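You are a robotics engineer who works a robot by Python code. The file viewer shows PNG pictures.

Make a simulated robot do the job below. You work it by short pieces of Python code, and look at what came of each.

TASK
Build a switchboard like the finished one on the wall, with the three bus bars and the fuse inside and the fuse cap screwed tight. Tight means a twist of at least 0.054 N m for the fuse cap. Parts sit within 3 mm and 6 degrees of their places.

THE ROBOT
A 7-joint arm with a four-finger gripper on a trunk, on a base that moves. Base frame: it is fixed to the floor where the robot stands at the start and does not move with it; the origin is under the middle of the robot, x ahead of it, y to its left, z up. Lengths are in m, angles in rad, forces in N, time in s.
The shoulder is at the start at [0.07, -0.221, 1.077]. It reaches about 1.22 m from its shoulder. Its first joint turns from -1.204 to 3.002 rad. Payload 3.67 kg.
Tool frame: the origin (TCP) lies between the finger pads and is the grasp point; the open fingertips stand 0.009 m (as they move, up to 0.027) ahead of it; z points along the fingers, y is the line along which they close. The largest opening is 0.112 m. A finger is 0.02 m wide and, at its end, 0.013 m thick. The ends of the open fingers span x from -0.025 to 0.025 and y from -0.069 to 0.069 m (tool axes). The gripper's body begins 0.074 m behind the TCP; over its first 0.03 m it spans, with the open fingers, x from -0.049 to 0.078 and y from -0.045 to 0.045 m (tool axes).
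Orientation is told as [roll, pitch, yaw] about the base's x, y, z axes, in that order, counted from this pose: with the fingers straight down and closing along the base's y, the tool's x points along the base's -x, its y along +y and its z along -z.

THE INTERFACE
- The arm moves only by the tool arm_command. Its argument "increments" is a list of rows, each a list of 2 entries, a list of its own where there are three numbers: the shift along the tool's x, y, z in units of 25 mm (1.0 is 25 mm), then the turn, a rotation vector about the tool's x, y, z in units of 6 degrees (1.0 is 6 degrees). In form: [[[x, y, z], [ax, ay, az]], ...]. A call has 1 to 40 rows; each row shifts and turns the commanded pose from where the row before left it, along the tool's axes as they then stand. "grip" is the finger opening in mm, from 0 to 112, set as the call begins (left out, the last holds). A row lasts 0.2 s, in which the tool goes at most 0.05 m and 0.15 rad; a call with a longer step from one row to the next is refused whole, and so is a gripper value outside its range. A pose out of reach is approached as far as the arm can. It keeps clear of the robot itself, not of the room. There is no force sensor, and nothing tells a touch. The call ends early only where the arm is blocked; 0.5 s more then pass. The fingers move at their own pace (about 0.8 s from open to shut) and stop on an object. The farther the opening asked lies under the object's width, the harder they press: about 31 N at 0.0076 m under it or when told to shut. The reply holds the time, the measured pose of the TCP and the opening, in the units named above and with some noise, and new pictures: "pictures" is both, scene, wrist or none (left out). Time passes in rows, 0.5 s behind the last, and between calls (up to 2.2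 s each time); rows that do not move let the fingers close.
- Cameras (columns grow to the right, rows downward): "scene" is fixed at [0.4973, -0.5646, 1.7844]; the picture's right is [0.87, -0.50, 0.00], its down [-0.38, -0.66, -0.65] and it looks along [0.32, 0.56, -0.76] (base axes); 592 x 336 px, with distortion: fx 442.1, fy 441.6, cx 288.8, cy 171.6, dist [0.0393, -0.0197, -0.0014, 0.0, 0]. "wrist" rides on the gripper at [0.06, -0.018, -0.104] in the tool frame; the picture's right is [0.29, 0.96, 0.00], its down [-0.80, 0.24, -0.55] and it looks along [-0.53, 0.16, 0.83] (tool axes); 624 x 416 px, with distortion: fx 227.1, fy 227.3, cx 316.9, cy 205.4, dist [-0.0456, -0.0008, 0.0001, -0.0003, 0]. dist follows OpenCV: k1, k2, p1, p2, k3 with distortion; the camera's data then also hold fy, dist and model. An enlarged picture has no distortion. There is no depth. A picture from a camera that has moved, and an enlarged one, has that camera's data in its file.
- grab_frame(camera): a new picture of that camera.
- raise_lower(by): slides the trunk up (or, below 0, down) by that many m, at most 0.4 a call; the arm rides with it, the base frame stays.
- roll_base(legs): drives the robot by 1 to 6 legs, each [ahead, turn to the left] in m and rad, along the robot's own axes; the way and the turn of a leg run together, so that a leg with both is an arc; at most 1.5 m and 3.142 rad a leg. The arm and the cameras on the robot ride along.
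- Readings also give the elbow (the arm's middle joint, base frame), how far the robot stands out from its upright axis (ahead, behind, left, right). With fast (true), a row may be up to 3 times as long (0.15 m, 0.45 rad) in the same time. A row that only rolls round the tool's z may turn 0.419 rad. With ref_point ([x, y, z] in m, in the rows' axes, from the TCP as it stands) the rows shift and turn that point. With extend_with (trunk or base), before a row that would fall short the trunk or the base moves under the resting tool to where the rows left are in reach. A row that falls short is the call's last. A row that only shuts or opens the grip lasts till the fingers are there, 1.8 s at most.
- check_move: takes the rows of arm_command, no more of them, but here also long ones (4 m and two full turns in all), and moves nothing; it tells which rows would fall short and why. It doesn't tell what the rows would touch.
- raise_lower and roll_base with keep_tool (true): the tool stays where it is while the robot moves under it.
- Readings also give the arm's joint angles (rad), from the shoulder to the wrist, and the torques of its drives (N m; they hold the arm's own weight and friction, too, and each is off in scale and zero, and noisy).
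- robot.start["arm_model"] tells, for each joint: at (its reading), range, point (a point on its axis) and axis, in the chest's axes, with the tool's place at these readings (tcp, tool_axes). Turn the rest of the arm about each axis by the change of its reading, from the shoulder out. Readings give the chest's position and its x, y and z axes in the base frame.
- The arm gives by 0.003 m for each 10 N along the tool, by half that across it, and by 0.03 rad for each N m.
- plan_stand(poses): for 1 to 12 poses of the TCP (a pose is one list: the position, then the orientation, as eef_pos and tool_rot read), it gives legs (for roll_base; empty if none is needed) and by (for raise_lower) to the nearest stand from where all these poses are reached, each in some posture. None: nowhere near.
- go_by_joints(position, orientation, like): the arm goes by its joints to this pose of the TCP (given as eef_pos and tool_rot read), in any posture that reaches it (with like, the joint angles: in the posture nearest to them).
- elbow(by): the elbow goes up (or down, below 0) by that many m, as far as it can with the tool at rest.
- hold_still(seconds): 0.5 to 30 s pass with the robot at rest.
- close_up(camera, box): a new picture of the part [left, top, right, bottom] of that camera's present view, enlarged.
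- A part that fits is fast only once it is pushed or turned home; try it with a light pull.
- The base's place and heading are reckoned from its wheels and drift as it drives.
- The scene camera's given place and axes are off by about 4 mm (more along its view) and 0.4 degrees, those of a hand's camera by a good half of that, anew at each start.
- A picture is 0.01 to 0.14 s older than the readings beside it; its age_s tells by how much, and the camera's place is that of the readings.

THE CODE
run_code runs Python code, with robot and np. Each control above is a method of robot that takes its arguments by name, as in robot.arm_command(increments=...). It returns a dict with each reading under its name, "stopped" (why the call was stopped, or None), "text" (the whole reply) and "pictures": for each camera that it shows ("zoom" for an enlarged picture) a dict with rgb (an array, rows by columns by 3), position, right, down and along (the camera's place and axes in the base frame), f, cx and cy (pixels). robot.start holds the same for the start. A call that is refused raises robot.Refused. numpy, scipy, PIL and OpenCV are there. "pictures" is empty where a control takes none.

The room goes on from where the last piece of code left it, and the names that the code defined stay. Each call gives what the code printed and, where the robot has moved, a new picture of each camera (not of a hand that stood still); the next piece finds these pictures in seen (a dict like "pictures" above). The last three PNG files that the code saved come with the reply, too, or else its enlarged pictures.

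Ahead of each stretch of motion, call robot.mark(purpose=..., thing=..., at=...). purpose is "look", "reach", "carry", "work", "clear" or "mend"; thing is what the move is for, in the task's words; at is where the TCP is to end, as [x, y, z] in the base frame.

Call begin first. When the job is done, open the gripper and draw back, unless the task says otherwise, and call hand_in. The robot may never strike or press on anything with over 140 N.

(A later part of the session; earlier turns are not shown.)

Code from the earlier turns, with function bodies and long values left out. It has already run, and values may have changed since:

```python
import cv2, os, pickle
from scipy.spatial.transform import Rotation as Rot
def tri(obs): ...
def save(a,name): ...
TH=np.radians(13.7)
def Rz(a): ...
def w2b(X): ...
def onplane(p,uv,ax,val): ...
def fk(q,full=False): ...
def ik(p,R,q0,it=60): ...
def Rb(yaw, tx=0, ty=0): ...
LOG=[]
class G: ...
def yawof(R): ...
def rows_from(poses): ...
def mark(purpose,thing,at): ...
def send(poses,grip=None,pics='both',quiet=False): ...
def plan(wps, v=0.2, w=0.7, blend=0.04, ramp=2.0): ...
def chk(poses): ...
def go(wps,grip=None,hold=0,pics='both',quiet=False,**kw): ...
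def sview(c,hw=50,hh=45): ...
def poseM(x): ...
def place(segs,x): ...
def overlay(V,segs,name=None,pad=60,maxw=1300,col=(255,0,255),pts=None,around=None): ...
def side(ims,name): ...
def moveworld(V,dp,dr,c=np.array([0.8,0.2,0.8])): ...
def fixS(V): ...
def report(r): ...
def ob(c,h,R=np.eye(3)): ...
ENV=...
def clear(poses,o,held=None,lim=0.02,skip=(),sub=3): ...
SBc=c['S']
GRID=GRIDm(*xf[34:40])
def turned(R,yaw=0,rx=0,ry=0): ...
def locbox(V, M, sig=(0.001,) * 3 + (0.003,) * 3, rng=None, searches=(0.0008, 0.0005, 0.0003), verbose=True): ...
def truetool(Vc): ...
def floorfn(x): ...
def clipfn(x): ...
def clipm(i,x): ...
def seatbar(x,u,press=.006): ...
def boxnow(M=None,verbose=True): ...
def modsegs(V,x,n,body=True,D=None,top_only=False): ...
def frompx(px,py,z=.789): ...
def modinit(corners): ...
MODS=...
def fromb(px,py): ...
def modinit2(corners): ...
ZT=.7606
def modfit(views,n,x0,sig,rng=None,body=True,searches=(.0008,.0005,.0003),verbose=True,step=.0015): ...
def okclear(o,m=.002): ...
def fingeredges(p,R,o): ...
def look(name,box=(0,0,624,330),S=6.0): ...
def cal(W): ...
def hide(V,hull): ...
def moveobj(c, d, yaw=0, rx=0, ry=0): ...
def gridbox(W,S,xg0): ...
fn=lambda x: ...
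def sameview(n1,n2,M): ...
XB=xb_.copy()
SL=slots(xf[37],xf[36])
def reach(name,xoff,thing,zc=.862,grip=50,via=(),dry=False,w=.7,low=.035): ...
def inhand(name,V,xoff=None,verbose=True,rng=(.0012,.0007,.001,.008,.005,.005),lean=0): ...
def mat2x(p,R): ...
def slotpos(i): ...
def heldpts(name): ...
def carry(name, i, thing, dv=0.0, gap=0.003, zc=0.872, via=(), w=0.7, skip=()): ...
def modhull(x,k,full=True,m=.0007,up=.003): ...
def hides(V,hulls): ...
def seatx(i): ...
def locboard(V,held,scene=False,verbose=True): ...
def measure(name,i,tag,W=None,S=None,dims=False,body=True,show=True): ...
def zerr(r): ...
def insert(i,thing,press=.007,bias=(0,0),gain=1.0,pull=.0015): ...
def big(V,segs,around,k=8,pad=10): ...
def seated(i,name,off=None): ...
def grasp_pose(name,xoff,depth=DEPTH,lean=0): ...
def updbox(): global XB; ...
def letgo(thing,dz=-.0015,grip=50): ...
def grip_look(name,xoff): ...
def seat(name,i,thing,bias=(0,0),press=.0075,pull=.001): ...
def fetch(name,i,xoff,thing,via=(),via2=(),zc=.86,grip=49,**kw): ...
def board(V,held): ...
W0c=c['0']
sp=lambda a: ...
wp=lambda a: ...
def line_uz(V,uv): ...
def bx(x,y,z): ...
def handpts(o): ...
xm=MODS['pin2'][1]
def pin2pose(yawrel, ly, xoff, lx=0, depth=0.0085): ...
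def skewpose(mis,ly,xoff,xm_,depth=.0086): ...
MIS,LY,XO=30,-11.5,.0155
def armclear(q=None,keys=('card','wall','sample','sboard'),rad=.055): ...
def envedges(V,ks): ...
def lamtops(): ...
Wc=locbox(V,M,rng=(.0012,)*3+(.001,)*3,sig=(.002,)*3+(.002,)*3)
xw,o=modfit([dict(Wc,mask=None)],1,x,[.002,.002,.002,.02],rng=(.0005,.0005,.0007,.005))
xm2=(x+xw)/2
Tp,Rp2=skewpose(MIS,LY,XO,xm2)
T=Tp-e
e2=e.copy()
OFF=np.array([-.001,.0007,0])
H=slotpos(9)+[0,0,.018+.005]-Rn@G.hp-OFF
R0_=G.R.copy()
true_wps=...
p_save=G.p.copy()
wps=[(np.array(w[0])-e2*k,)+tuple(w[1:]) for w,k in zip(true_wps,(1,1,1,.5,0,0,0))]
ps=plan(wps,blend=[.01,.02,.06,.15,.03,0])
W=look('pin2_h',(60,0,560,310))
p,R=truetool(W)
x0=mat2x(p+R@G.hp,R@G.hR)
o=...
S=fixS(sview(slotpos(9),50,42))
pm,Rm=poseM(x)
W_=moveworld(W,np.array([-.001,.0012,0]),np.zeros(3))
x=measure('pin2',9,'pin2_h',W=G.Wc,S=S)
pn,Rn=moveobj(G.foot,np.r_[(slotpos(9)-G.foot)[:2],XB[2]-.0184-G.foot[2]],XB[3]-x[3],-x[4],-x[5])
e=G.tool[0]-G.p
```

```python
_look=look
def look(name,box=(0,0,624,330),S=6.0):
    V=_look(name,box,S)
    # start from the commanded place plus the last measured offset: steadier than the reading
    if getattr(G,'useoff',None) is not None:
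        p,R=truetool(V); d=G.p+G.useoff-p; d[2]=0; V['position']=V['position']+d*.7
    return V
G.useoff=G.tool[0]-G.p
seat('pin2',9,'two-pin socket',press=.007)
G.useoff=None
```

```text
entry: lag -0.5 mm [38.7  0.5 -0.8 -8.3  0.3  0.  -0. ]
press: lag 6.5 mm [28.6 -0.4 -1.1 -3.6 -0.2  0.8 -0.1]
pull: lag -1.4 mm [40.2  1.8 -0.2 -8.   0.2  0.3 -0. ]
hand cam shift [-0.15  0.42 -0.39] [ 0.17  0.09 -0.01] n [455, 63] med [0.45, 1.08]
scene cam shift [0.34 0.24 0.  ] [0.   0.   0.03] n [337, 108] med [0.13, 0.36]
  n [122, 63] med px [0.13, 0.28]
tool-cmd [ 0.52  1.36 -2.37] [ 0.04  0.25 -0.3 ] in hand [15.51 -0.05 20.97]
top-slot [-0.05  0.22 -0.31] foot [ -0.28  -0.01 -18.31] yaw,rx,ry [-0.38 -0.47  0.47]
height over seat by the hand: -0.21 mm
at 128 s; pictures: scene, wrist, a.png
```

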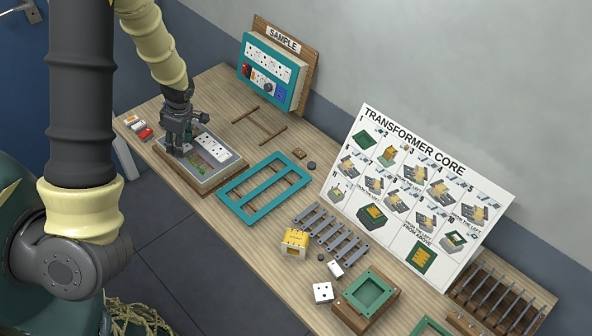

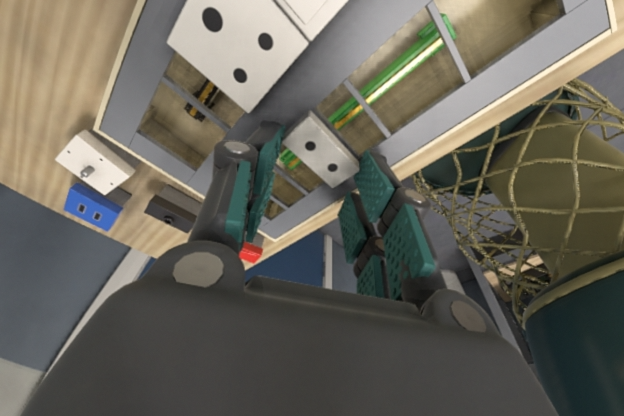

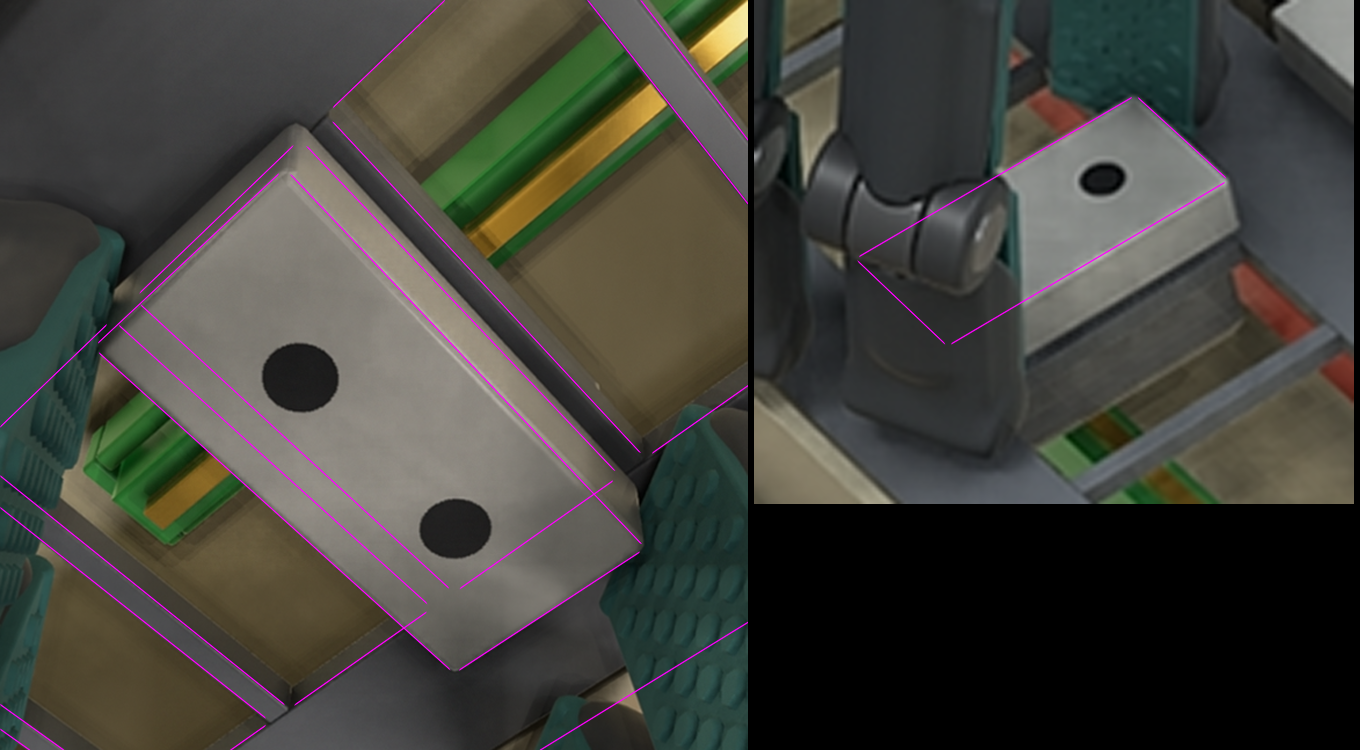

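```python
ss=lambda a:np.array(a)+[1000,1000]
for n,a,b in [('shell FL',(613,603),(1477,330)),('shell FR',(768,737),(1005,315)),('block FL',(628,582),(1660,352))]:
    X,e_=tri([(SBc,ss(a)),(W0c,wp(b))]); print(n,np.round(X,4),np.round(e_,4))
    if n=='shell FL': zs_=X[2]
    if n=='block FL': zb_=X[2]
print(onplane(SBc,ss([(446,758),(607,905)]),2,zs_),onplane(SBc,ss([(385,813),(806,735),(570,978)]),2,zb_))
print('bobbin',onplane(SBc,ss([(88,525),(226,556)]),2,ZT)); 
for z in(.80,.81,.82): print(z,onplane(SBc,ss([(88,450),(231,480),(118,362),(256,391)]),2,z)[:,:2].round(3).tolist())
print('ilam',onplane(SBc,ss([(452,583),(480,607),(624,470)]),2,.7765))
save(cv2.resize(W0c['rgb'][250:900,500:1300],None,fx=1.5,fy=1.5,interpolation=cv2.INTER_CUBIC),'a.png')
```

```text
shell FL [ 0.8388 -0.4273  0.8195] [0.0004 0.0004]
shell FR [ 0.8372 -0.5057  0.821 ] [0.0003 0.0003]
block FL [ 0.8602 -0.4208  0.8022] [0.0003 0.0003]
[[ 0.7419 -0.4252  0.8195]
 [ 0.742  -0.5053  0.8195]] [[ 0.7151 -0.4198  0.8022]
 [ 0.8585 -0.5122  0.8022]
 [ 0.7178 -0.5107  0.8022]]
bobbin [[ 0.7333 -0.2306  0.7606]
 [ 0.766  -0.2828  0.7606]]
0.8 [[0.743, -0.221], [0.777, -0.274], [0.783, -0.198], [0.816, -0.25]]
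0.81 [[0.739, -0.226], [0.773, -0.278], [0.779, -0.202], [0.811, -0.254]]
0.82 [[0.735, -0.23], [0.768, -0.282], [0.774, -0.207], [0.807, -0.258]]
ilam [[ 0.8193 -0.3636  0.7765]
 [ 0.8195 -0.3792  0.7765]
 [ 0.9139 -0.3786  0.7765]]
at 128 s; pictures: a.png
```

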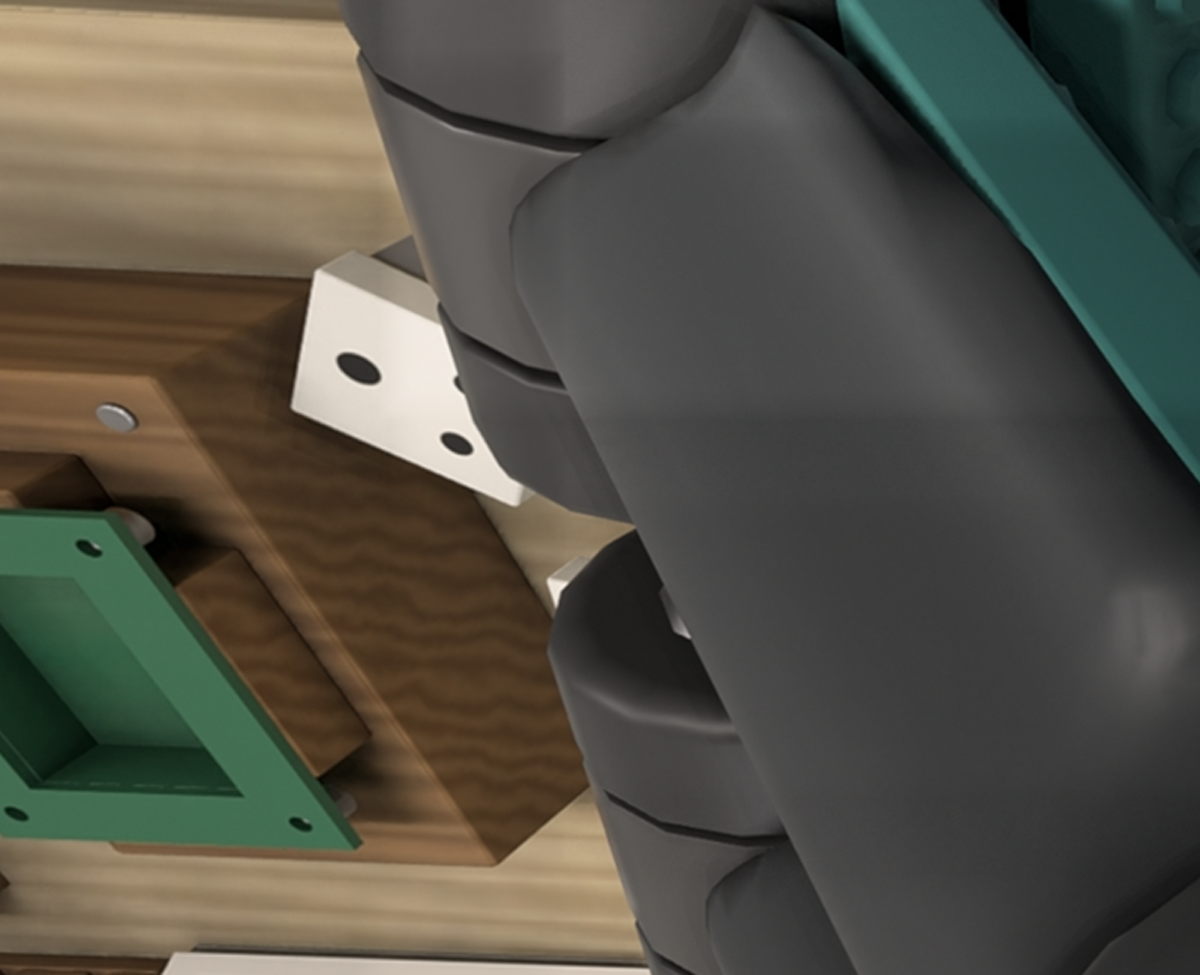

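```python
ENV['block']=ob((.7875,-.466,.781),(.0727,.046,.0212)); ENV['shell']=ob((.7905,-.466,.81),(.049,.0402,.0105))
ENV['bobbin']=ob((.771,-.2445,.79),(.025,.032,.031),Rz(np.radians(32))); ENV['ilams']=ob((.8665,-.281,.7685),(.048,.103,.008)); ENV['cap']=ob((.793,-.313,.768),(.009,.009,.008))
T,Rg=grasp_pose('swD',.0162); clear([(T,Rg)],.049,lim=.015,sub=0)
for xo in(.017,.019,.021,.023):
    T,Rg=grasp_pose('sockC',xo); print(xo,end=' '); clear([(T,Rg)],.049,lim=.012,sub=0,skip=('swD',))
T,Rg=grasp_pose('swD',.0162)
wps=[(np.r_[G.p[:2],.87],G.R,.15),((.78,-.10,.895),Rb(50,0,-5),.25),(np.r_[T[:2],.885],Rg,.2),(T+[0,0,.022],Rg,.08)]
ps=plan(wps,blend=[.03,.15,.03]); clear(ps,.054,lim=.015); chk(ps)
```

```text
clearance {'hand:swD': (2.5, 0), 'hand:block': (12.1, 0), 'hand:ilams': (4.8, 0), 'hand:shell': (11.1, 0), 'hand:cap': (5.4, 0)} of 1
0.017 clearance {'hand:sockC': (2.5, 0), 'hand:block': (1.9, 0)} of 1
0.019 clearance {'hand:sockC': (2.5, 0), 'hand:block': (3.9, 0)} of 1
0.021 clearance {'hand:sockC': (2.5, 0), 'hand:block': (5.9, 0)} of 1
0.023 clearance {'hand:sockC': (2.5, 0), 'hand:block': (7.9, 0)} of 1
clearance {'hand:box': (6.8, 0), 'hand:seat2': (5.0, 0), 'hand:seat9': (1.7, 0), 'hand:block': (9.8, 22), 'hand:swD': (14.1, 22)} of 23
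every row is in reach
at 128 s; pictures: scene, wrist
```

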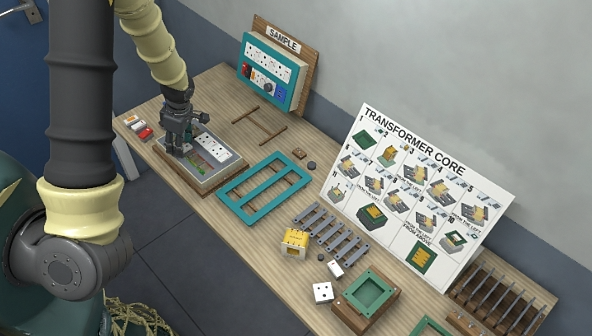

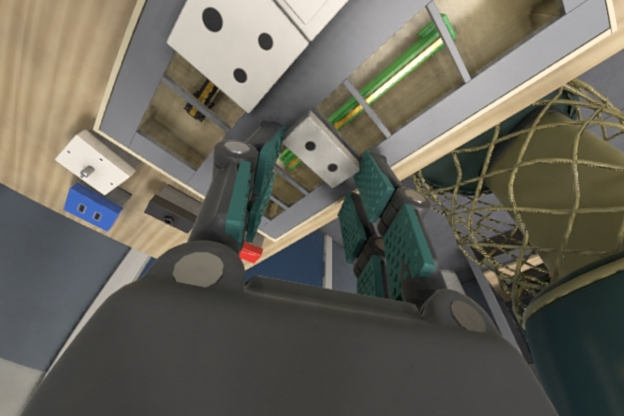

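```python
letgo('two-pin socket',dz=-.0016,grip=54)
ER=np.array([-.002,.002,0])
wps=[(np.r_[G.p[:2],.87],G.R,.15),((.78,-.10,.895),Rb(50,0,-5),.25),(np.r_[T[:2],.885]-ER,Rg,.2),(T+[0,0,.02]-ER,Rg,.08)]
mark('reach','switch',T); go(wps,blend=[.03,.15,.03])
W=look('swD_h0',(60,0,560,300)); x0=MODS['swD'][1]; xc0=MODS['sockC'][1]
M=np.r_[place(modsegs(W,x0,1),x0),place(modsegs(W,xc0,2),xc0)]
overlay(W,M,'a.png',maxw=1500,pad=300)
```

```text
t 133.8 stop None p [ 811.9 -365.6  830. ] err [-1.1  1.8  0.6] rot err [-0.22  0.05 -0.12] open 54.2
  q [ 2.49  0.31 -1.06  2.22  0.93 -0.53 -1.11] tau [ 29.17 -23.01  -7.81  -5.92   0.16   0.11  -0.11] chest z 1.0762
  by cam: err [-1.41  0.52 -0.58] rot [-0.32  0.12 -0.19]
at 134 s; pictures: scene, wrist, a.png
```

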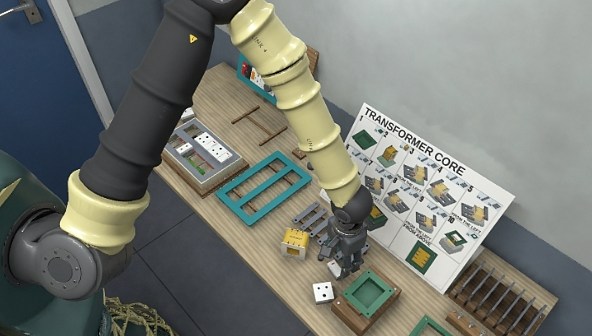

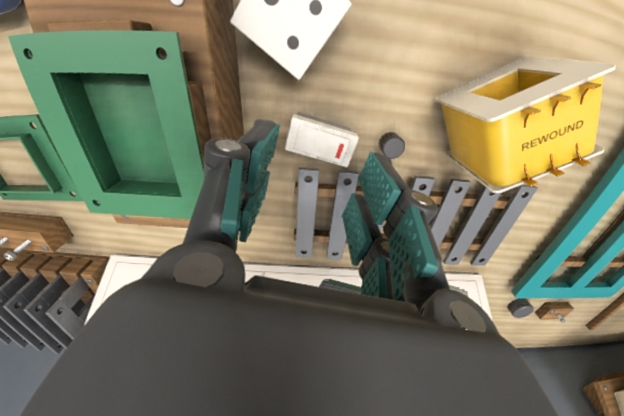

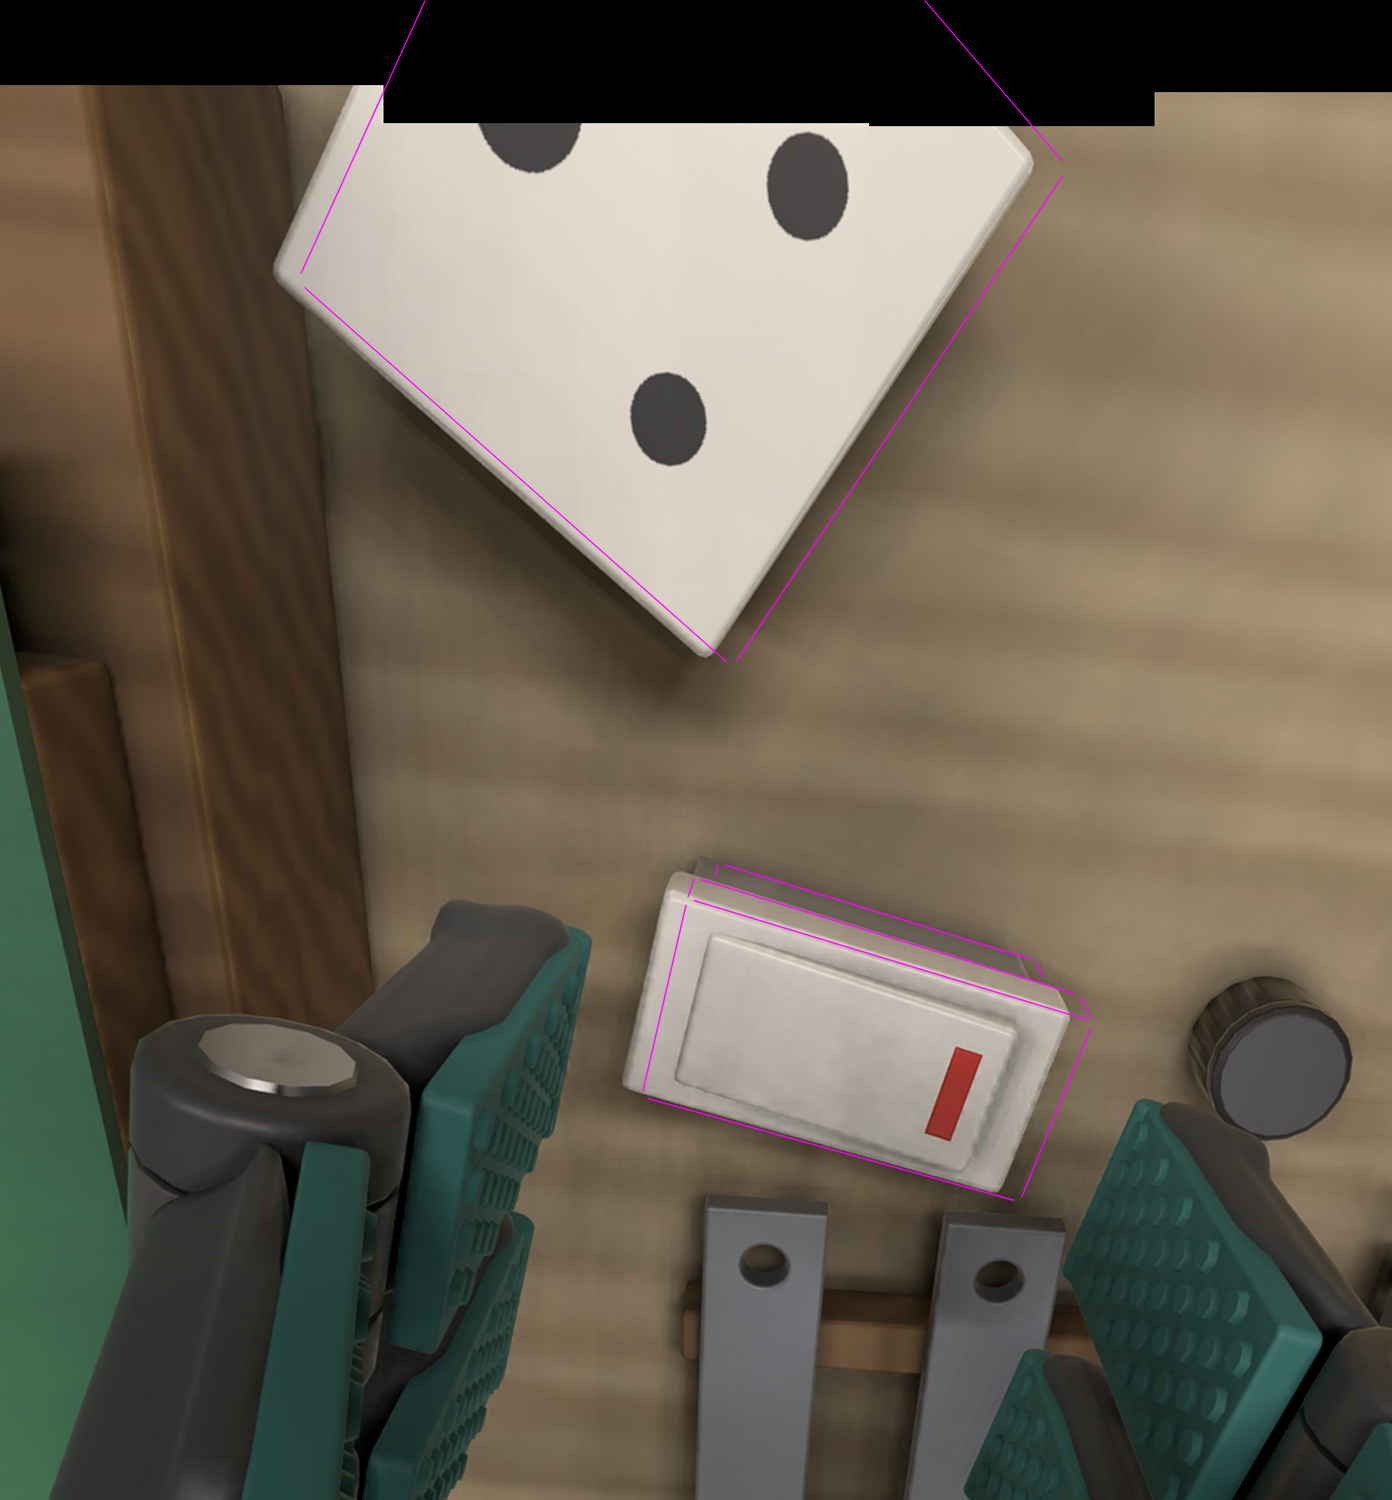

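```python
V=moveworld(W,np.array([0,.0023,0]),np.zeros(3))
Wc=locbox(V,M,rng=(.001,)*3+(.001,)*3,sig=(.002,)*3+(.002,)*3); p,R=truetool(Wc); WR=Wc
ER=p-G.p; print('tool-cmd',np.round(ER*1000,2),np.round(np.degrees(Rot.from_matrix(R@G.R.T).as_rotvec()),2))
im0=overlay(Wc,M,maxw=500,pad=30)
assert np.abs(ER-[-.002,.0028,0]).max()<.002
T,Rg=grasp_pose('swD',.0162)
go([(T-ER+[0,0,.01],Rg,.08),(T-ER,Rg,.06)],blend=.005,pics='none')
r=send([(G.p,G.R)],grip=0); assert .041<r['opening']<.0455
im=grip_look('swD',.0162); updbox()
OFF=np.array([-.0005,.001,-.0003])
carry('swD',10,'switch',dv=-.0003,zc=.885,via=[((.79,-.1,.895),Rb(-55),.25)])
x=measure('swD',10,'swD_h'); side([cv2.imread('a.png')[...,::-1],im,im0],'b.png'); os.remove('a.png')
```

```text
n [164] med px [0.58]
  cam shift [ 0.58 -0.05  0.58] [0.01 0.03 0.08]
tool-cmd [-1.61  2.21 -0.02] [-0.31  0.14 -0.11]
t 135.0 stop None p [ 811.5 -365.4  809.7] err [-1.1  2.2  0.2] rot err [-0.22  0.05 -0.12] open 54.2
  q [ 2.49  0.35 -1.03  2.21  0.95 -0.48 -1.13] tau [ 28.87 -23.5   -6.83  -6.4    0.3    0.16  -0.07] chest z 1.0762
t 136.1 stop None p [ 811.8 -365.7  809.4] err [-0.8  2.  -0.1] rot err [-0.11  0.02 -0.12] open 44.4
  q [ 2.49  0.35 -1.03  2.21  0.95 -0.48 -1.13] tau [ 28.63 -23.29  -6.94  -5.6    0.07   0.14  -0.05] chest z 1.0762
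  by cam: err [-0.48  2.09 -0.8 ] rot [-0.13  0.12 -0.17]
in hand [17.05  0.01 20.39] [-0.33 -0.25 -0.1 ]
scene cam shift [0.41 0.33 0.  ] [0.   0.   0.03] n [458, 148] med [0.14, 0.33]
box now [783.5  193.3  804.37  -6.63]
clearance {'hand:ilams': (7.8, 0), 'held:table': (4.2, 0), 'held:ilams': (8.9, 0), 'held:seat9': (3.7, 18), 'held:box': (3.3, 18)} of 19
t 141.9 stop None p [759.1 127.2 890.5] err [  8.  -47.8  34.5] rot err [-0.06  0.15  6.34] open 44.4
  q [ 2.7  -0.26 -0.16  2.31  0.66 -0.51  1.4 ] tau [34.16  4.1  -4.7  -8.4   0.17  0.11 -0.13] chest z 1.0758
  by cam: err [  7.51 -47.71  33.84] rot [0.06 0.29 6.31]
hand cam shift [ 0.39  0.34 -0.02] [-0.26 -0.11 -0.09] n [338, 155] med [0.52, 1.15]
scene cam shift [0.09 0.03 0.  ] [ 0.    0.   -0.01] n [366, 80] med [0.14, 0.37]
  n [227, 68] med px [0.39, 0.33]
tool-cmd [  7.13 -48.06  33.86] [-0.2   0.19  6.22] in hand [16.98 -0.08 20.39]
top-slot [  5.95 -49.58  55.1 ] foot [  5.87 -49.53  37.1 ] yaw,rx,ry [6.13 0.11 0.17]
at 142 s; pictures: scene, wrist, b.png
```

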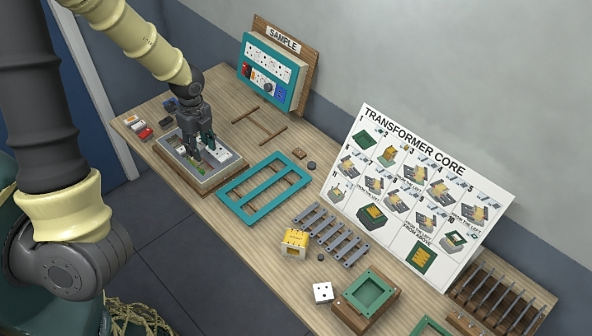

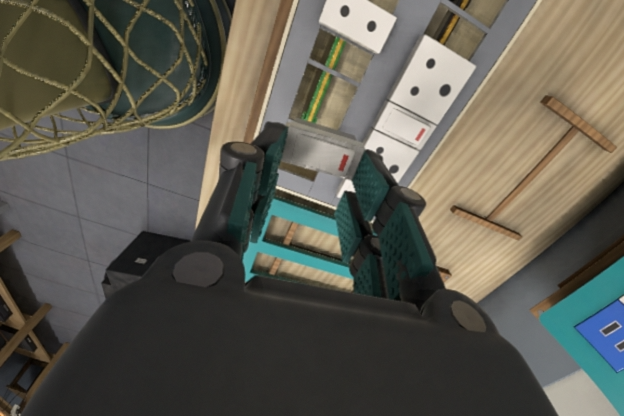

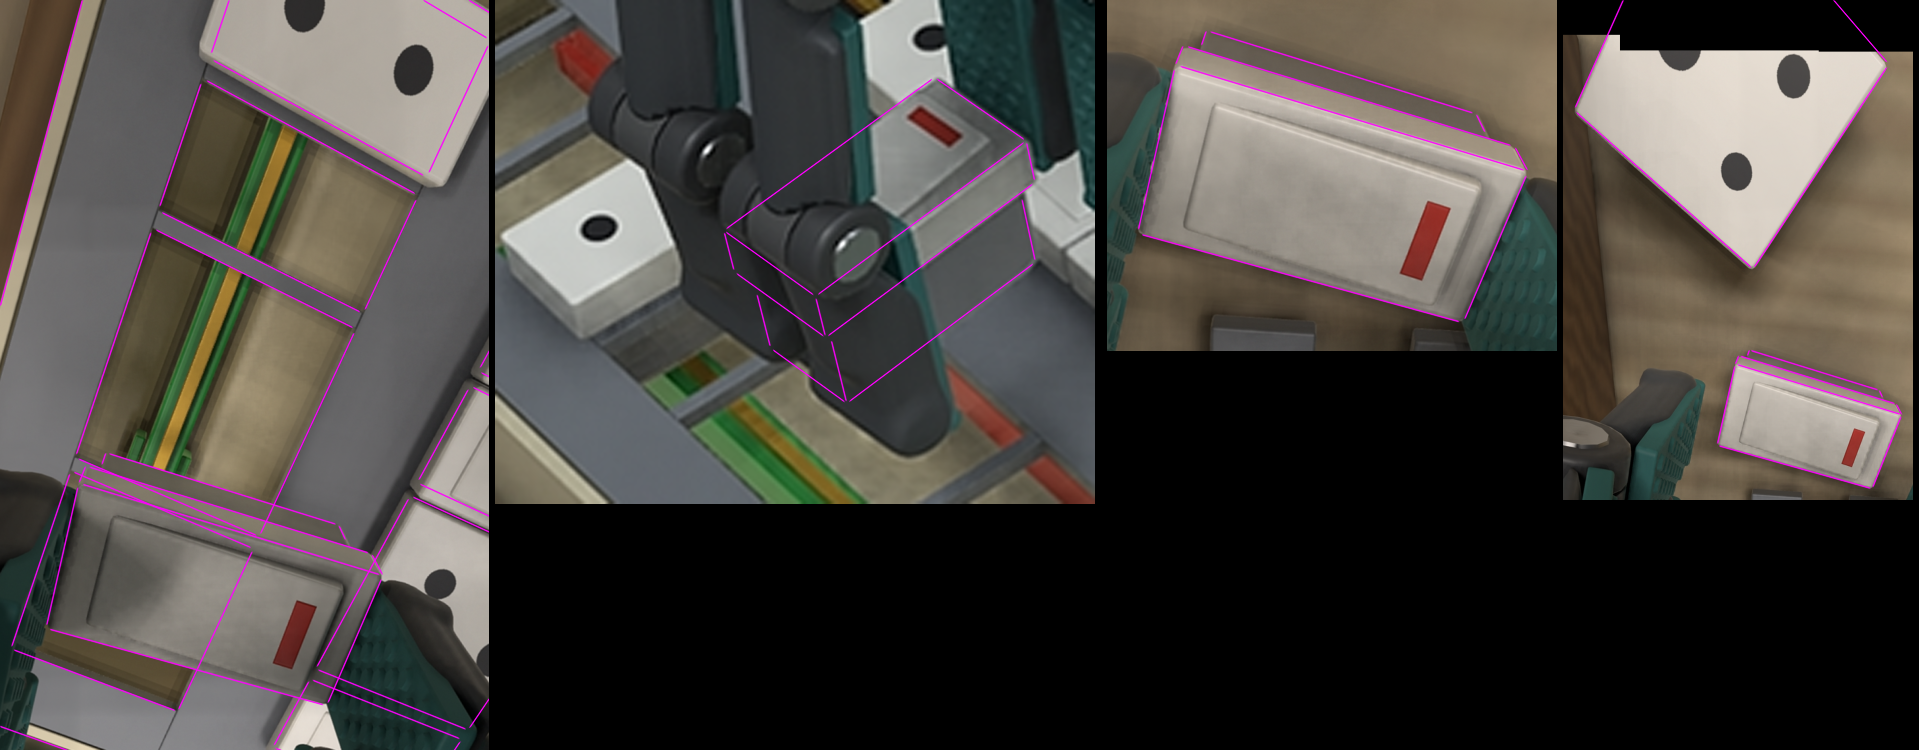

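```python
print(G.r['text']); print({k:v for k,v in G.r.items() if k not in('pictures','text')}.keys()); print(LOG[-2][2]['text'])
```

```text
clock: 141.9
eef_pos: [0.7074, 0.3034, 0.8905]
tool_rot: [-0.007, 0.005, -1.226]
opening: 0.0444
joint angles: [2.7, -0.258, -0.155, 2.311, 0.658, -0.513, 1.403]
joint torques: [34.16, 4.1, -4.7, -8.4, 0.17, 0.11, -0.13]
elbow: [0.4586, 0.2339, 1.5174]
out of reach, approached as far as the arm can: row 15 (row 15: the arm would meet the robot's body; short by 0.02 m and 0.052 rad)
joints allow a turn about the tool's z of: [0.0, -6.109]
trunk travel left (down, up): [-0.525, 0.315]
robot x, y, heading: [0.1701, 0.071, 0.802]
stands out: [0.611, 0.28, 0.3, 0.304]
chest position: [0.1707, 0.0709, 1.0758]
chest axes: [[0.6946, 0.7194, 0.0001], [-0.7194, 0.6946, 0.0005], [0.0003, -0.0004, 1.0]]
dict_keys(['stopped', 'clock', 'eef_pos', 'tool_rot', 'opening', 'joint angles', 'joint torques', 'elbow', 'out of reach, approached as far as the arm can', "joints allow a turn about the tool's z of", 'trunk travel left (down, up)', 'robot x, y, heading', 'stands out', 'chest position', 'chest axes'])
clock: 136.1
eef_pos: [0.8753, -0.163, 0.8094]
tool_rot: [-0.002, 0.0, 0.019]
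opening: 0.0444
joint angles: [2.487, 0.351, -1.031, 2.21, 0.948, -0.485, -1.126]
joint torques: [28.63, -23.29, -6.94, -5.6, 0.07, 0.14, -0.05]
elbow: [0.7404, 0.0421, 1.443]
joints allow a turn about the tool's z of: [4.363, -3.142]
trunk travel left (down, up): [-0.525, 0.315]
robot x, y, heading: [0.1701, 0.0711, 0.802]
stands out: [0.463, 0.28, 0.3, 0.736]
chest position: [0.1709, 0.071, 1.0762]
chest axes: [[0.6946, 0.7194, -0.0001], [-0.7194, 0.6946, 0.0005], [0.0005, -0.0003, 1.0]]
at 142 s; pictures: none, as the robot has not moved
```

```python
print(robot.check_move(increments=[[[0,0,0],[0,0,0]]])['text'])
Htarget=(G.p.copy(),G.R.copy())
G.p=G.tool[0]-OFF; G.R=G.tool[1].copy()
chk(plan([(np.r_[Htarget[0][:2],.885],Htarget[1]),Htarget]))
r=G.r; Rc=Rz(-TH)@np.array(r['chest axes']).T; c0=w2b(r['chest position']); q=np.array(r['joint angles'])
# the elbow's circle at this pose
for q3 in(-.3,-.15,0,.15,.3):
    for q2 in(-.1,.1):
        qq,e_=ik(Rc.T@(G.p-c0),Rc.T@G.R,[q[0],q2,q3,q[3],0,q[5],2.0]); print(np.round(qq,2),round(e_,4),np.round(fk(qq,True)[2][3]@Rc.T+c0,3))
print(w2b(r['elbow']))
```

```text
every row is in reach
every row is in reach
[ 2.72 -0.02 -0.02  2.31  0.07 -0.42  1.95] 0.0 [0.563 0.015 1.536]
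[ 2.72  0.   -0.01  2.31  0.02 -0.42  2.  ] 0.0 [0.567 0.008 1.536]
[ 2.72 -0.01 -0.02  2.31  0.05 -0.42  1.97] 0.0 [0.564 0.012 1.536]
[ 2.72  0.01 -0.01  2.31  0.01 -0.42  2.01] 0.0 [0.568 0.006 1.536]
[ 2.72 -0.   -0.01  2.31  0.03 -0.42  1.99] 0.0 [0.566 0.009 1.536]
[ 2.72  0.01 -0.01  2.31 -0.01 -0.42  2.03] 0.0 [0.57  0.003 1.536]
[ 2.72  0.   -0.01  2.31  0.01 -0.42  2.01] 0.0 [0.568 0.007 1.536]
[ 2.72  0.02 -0.    2.31 -0.03 -0.42  2.05] 0.0 [0.572 0.    1.536]
[ 2.72  0.01 -0.01  2.31 -0.   -0.42  2.02] 0.0 [0.569 0.004 1.536]
[ 2.72  0.03  0.    2.31 -0.05 -0.42  2.07] 0.0 [ 0.574 -0.003  1.536]
[0.5009 0.1186 1.5174]
at 142 s; pictures: scene, wrist
```

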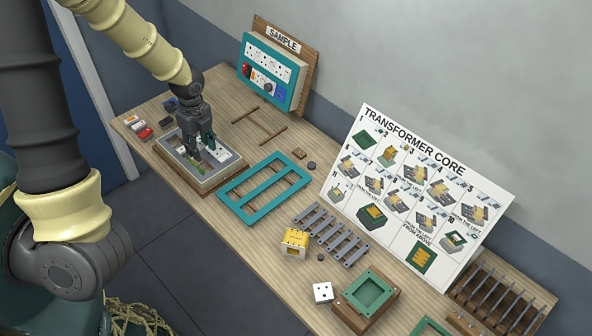

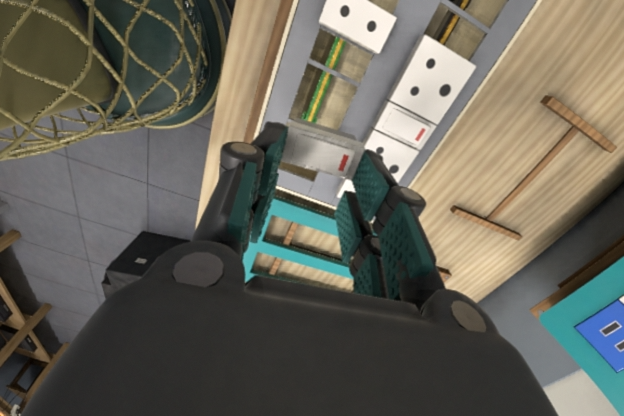

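```python
import inspect
mark('mend','switch',G.p)
r=robot.elbow(by=0.05); print(r['text']); G.r=r; armclear()
print(w2b(r['eef_pos']),G.p)
```

```text
clock: 142.9
eef_pos: [0.708, 0.3031, 0.8893]
tool_rot: [-0.007, 0.005, -1.226]
opening: 0.0444
joint angles: [2.717, -0.096, -0.065, 2.309, 0.295, -0.433, 1.74]
joint torques: [33.57, 0.71, -2.04, -9.02, 0.26, -0.04, -0.07]
elbow: [0.5115, 0.1817, 1.5352]
out of reach, approached as far as the arm can: row 1
trunk travel left (down, up): [-0.525, 0.315]
robot x, y, heading: [0.1701, 0.0711, 0.802]
stands out: [0.605, 0.28, 0.3, 0.3]
chest position: [0.1712, 0.0708, 1.0757]
chest axes: [[0.6945, 0.7195, -0.0002], [-0.7195, 0.6945, 0.0009], [0.0008, -0.0005, 1.0]]
elbow [0.544 0.05  1.532] wrist [0.762 0.126 1.11 ] {'card': 380, 'wall': 324, 'sample': 281, 'sboard': 330}
[0.7596 0.1268 0.8893] [0.7588 0.126  0.8901]
at 143 s; pictures: scene, wrist
```

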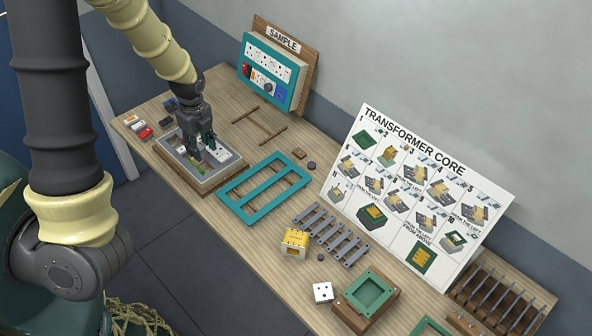

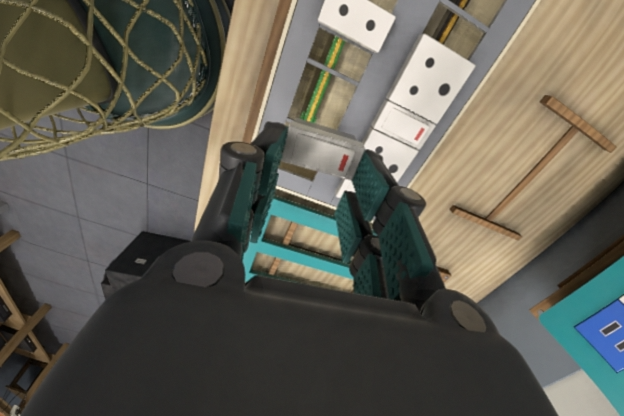

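```python
def send(poses,grip=None,pics='both',quiet=False):
    rows=rows_from(poses); kw={}
    if grip is not None: kw['grip']=float(grip)
    bad=False
    for i in range(0,len(rows),40):
        r=robot.arm_command(increments=rows[i:i+40],pictures=pics if i+40>=len(rows) else 'none',**kw)
        if r['stopped'] or any(k.startswith('out of reach') for k in r): print('STOPPED',r['text']); bad=True; break
    G.p,G.R=np.array(poses[-1][0]),np.array(poses[-1][1]); G.r=r
    LOG.append((G.p.copy(),G.R.copy(),{k:v for k,v in r.items() if k!='pictures'},{k:v for k,v in r['pictures'].get('wrist',{}).items() if k!='rgb'}))
    if not quiet: report(r)
    assert not bad,'move ended early'
    return r
H,Rn=Htarget
ps=plan([(np.r_[H[:2],.884],Rn),(H+[0,0,.012],Rn,.1)],blend=[.012,0])
o=clear(ps,.044,heldpts('swD'),lim=.012); chk(ps)
okclear({k:v for k,v in o.items() if v[1]>0},.002)
mark('carry','switch',H); r=send(ps)
```

```text
clearance {'held:seat9': (6.8, 3)} of 4
every row is in reach
t 144.2 stop None p [752.6 176.1 868.1] err [1.5 1.  0.1] rot err [-0.11 -0.08  0.2 ] open 44.4
  q [ 2.66 -0.18 -0.    2.27  0.4  -0.42  1.85] tau [34.36  3.74 -2.54 -9.01  0.27  0.22  0.01] chest z 1.0757
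  by cam: err [-0.36 -0.73  0.97] rot [ 0.01 -0.22  0.15]
at 144 s; pictures: scene, wrist
```

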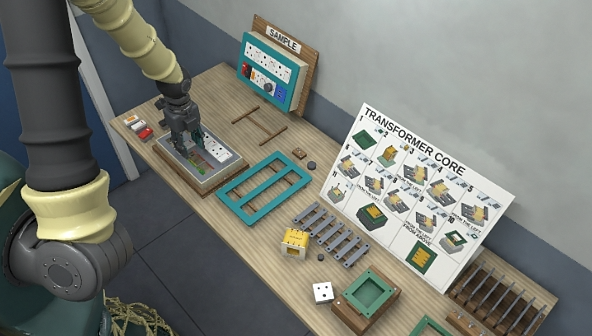

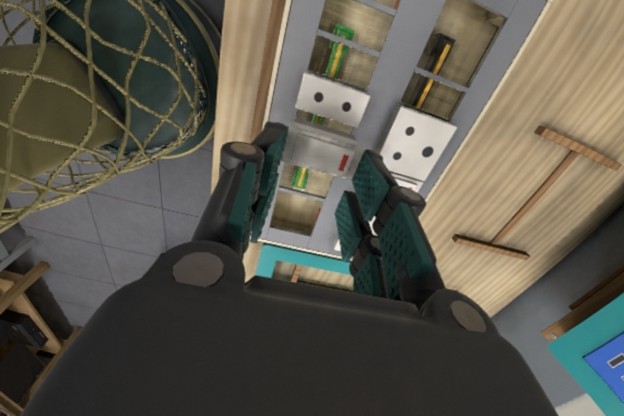

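```python
ps=plan([(H,Rn,.05)]); o=clear(ps,.044,heldpts('swD'),lim=.012)
mark('carry','switch',H); send(ps); x=measure('swD',10,'swD_h')
```

```text
clearance {'held:seat9': (3.6, 1), 'held:box': (3.2, 2)} of 3
t 145.2 stop None p [751.7 176.  855.8] err [ 0.5  0.9 -0.2] rot err [-0.16 -0.2   0.2 ] open 44.4
  q [ 2.64 -0.17  0.    2.27  0.41 -0.39  1.84] tau [36.16  4.62 -3.3  -7.5   0.24  0.13 -0.07] chest z 1.0757
  by cam: err [-0.04  0.38 -1.51] rot [ 0.04 -0.09  0.25]
hand cam shift [0.12 0.74 1.57] [-0.24 -0.06 -0.  ] n [487, 105] med [0.51, 1.4]
scene cam shift [0.05 0.06 0.  ] [ 0.  0. -0.] n [324, 79] med [0.15, 0.42]
  n [228, 136] med px [0.31, 0.39]
tool-cmd [-0.7   0.44  0.1 ] [-0.2  -0.15  0.25] in hand [16.94 -0.08 20.42]
top-slot [-0.31 -1.05 21.31] foot [-0.29 -0.98  3.31] yaw,rx,ry [ 0.11  0.14 -0.04]
at 145 s; pictures: scene, wrist, a.png
```

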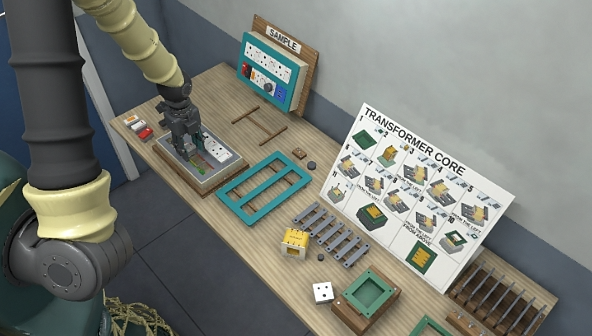

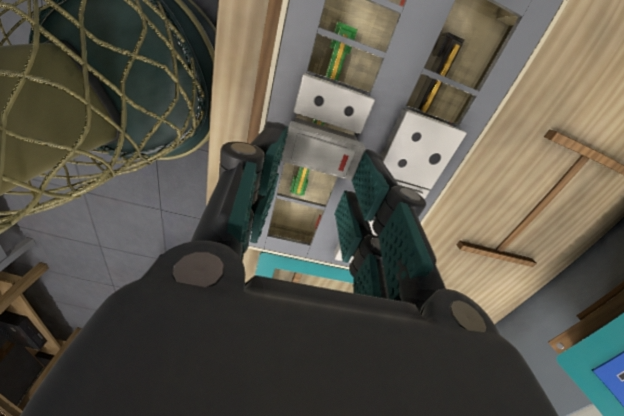

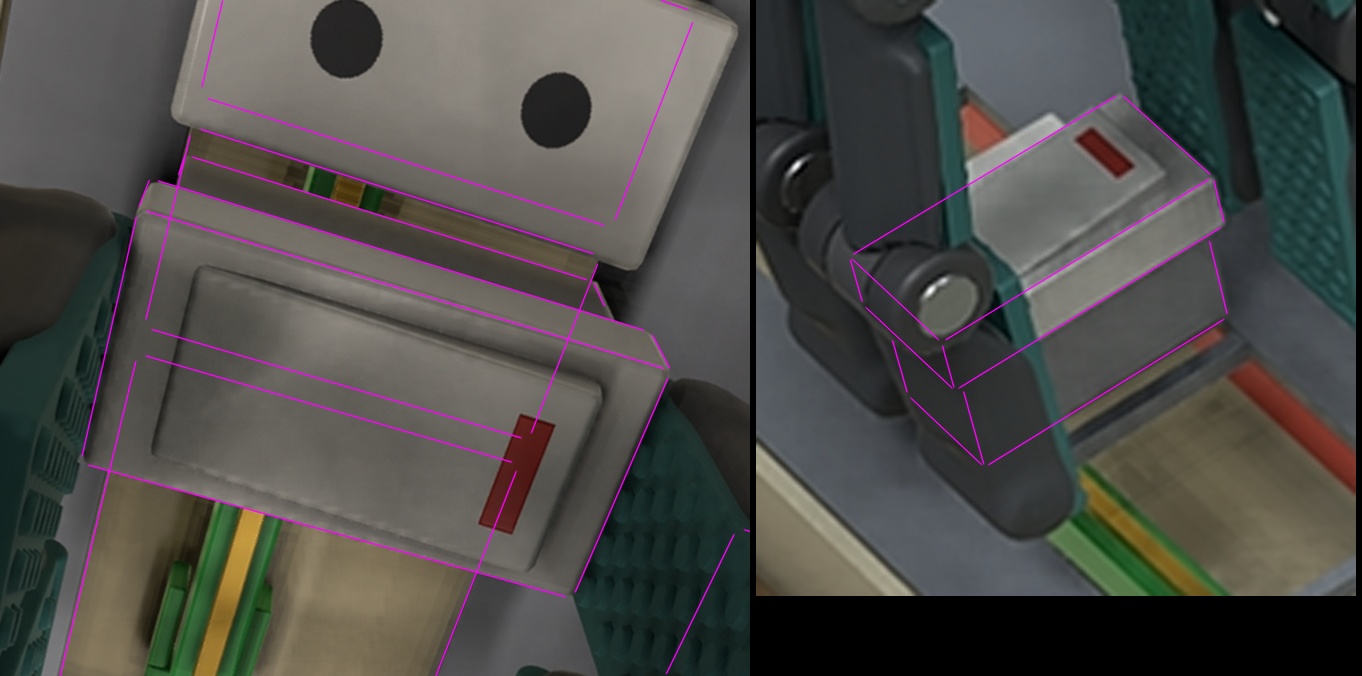

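```python
ok=seat('swD',10,'switch'); print(ok)
```

```text
entry: lag 0.2 mm [35.4  4.2 -2.9 -8.2  0.1  0.2 -0.1]
press: lag 6.8 mm [26.9  3.2 -1.5 -3.9  0.3  0.5 -0.1]
pull: lag -1.6 mm [40.3  1.7 -2.1 -7.9  0.4 -0.1 -0.1]
hand cam shift [0.41 0.6  0.6 ] [-0.18 -0.04  0.05] n [440, 95] med [0.47, 0.93]
scene cam shift [ 0.32 -0.38  0.  ] [0.   0.   0.04] n [306, 80] med [0.13, 0.43]
  n [118, 65] med px [0.37, 0.34]
tool-cmd [-0.86  0.56 -1.12] [ 0.1  -0.1   0.28] in hand [16.88  0.51 20.94]
top-slot [ 0.38  0.1  -0.65] foot [  0.33   0.22 -18.65] yaw,rx,ry [0.12 0.24 0.11]
height over seat by the hand: 0.27 mm
True
at 149 s; pictures: scene, wrist, a.png
```

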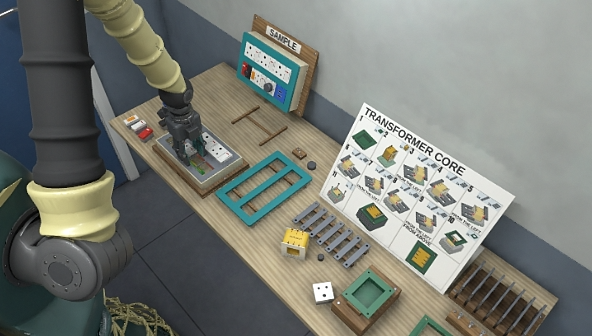

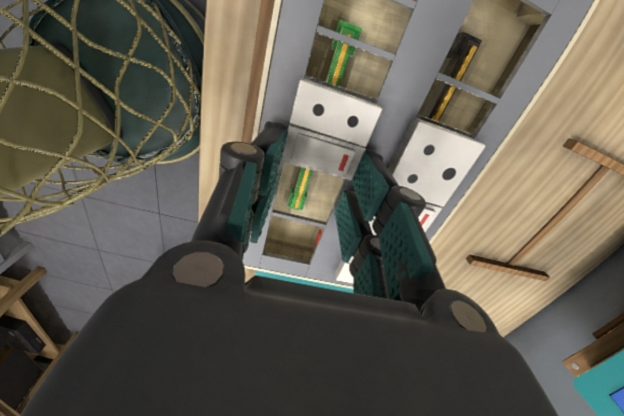

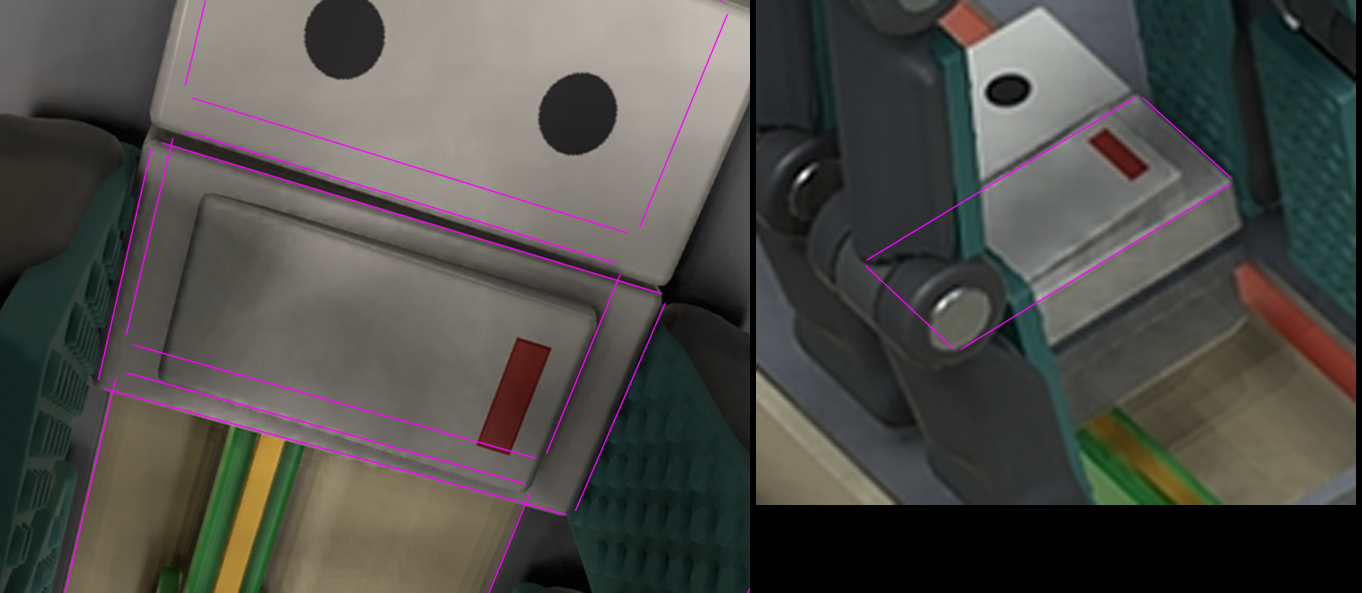

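```python
print(ENV['shaft'],MODS['dim'],MODS['usb'],SL)
ps=reach('dim',.0055,'dimmer',zc=.872,grip=49,dry=True); chk(ps)
print({k:v for k,v in G.r.items() if k not in('pictures','text')})
```

```text
(array([0.8601, 0.3736, 0.7936]), array([0.003, 0.003, 0.006]), array([[1., 0., 0.],
       [0., 1., 0.],
       [0., 0., 1.]])) (2, array([ 0.8601,  0.3736,  0.7886, -0.2578])) (2, array([ 0.8509,  0.4413,  0.7886, -0.0296])) [(np.float64(0.03285240094592844), np.float64(0.07852686597954235), 2), (np.float64(0.03285240094592844), np.float64(0.04487249484545277), 1), (np.float64(0.03285240094592844), np.float64(0.011218123711363187), 2), (np.float64(0.03285240094592844), np.float64(-0.022436247422726395), 1), (np.float64(0.03285240094592844), np.float64(-0.05609061855681598), 2), (np.float64(0.03285240094592844), np.float64(-0.08974498969090555), 1), (np.float64(-0.03285240094592844), np.float64(0.08974498969090555), 1), (np.float64(-0.03285240094592844), np.float64(0.06730874226817915), 1), (np.float64(-0.03285240094592844), np.float64(0.04487249484545277), 1), (np.float64(-0.03285240094592844), np.float64(0.02243624742272638), 1), (np.float64(-0.03285240094592844), np.float64(-6.938893903907228e-18), 1), (np.float64(-0.03285240094592844), np.float64(-0.03365437113408959), 2), (np.float64(-0.03285240094592844), np.float64(-0.07852686597954237), 2)]
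clearance {'hand:box': (6.2, 0), 'hand:seat4': (5.3, 0), 'hand:seat3': (5.3, 0), 'hand:seat2': (5.3, 0), 'hand:seat9': (4.6, 0), 'hand:seat10': (1.7, 0), 'hand:dim': (2.5, 9), 'hand:fh': (9.1, 9)} of 11
every row is in reach
{'stopped': None, 'clock': 148.4, 'eef_pos': [0.688, 0.3505, 0.8345], 'tool_rot': [-0.004, 0.011, -1.335], 'opening': 0.0444, 'joint angles': [2.597, -0.152, 0.012, 2.267, 0.4, -0.344, 1.85], 'joint torques': [40.26, 1.7, -2.1, -7.93, 0.4, -0.12, -0.06], 'elbow': [0.5278, 0.2383, 1.4954], "joints allow a turn about the tool's z of": [0.524, -6.283], 'trunk travel left (down, up)': [-0.525, 0.315], 'robot x, y, heading': [0.1701, 0.0711, 0.802], 'stands out': [0.622, 0.28, 0.3, 0.3], 'chest position': [0.1703, 0.0713, 1.0764], 'chest axes': [[0.6946, 0.7194, -0.0004], [-0.7194, 0.6946, 0.0006], [0.0007, -0.0001, 1.0]]}
at 149 s; pictures: scene, wrist
```

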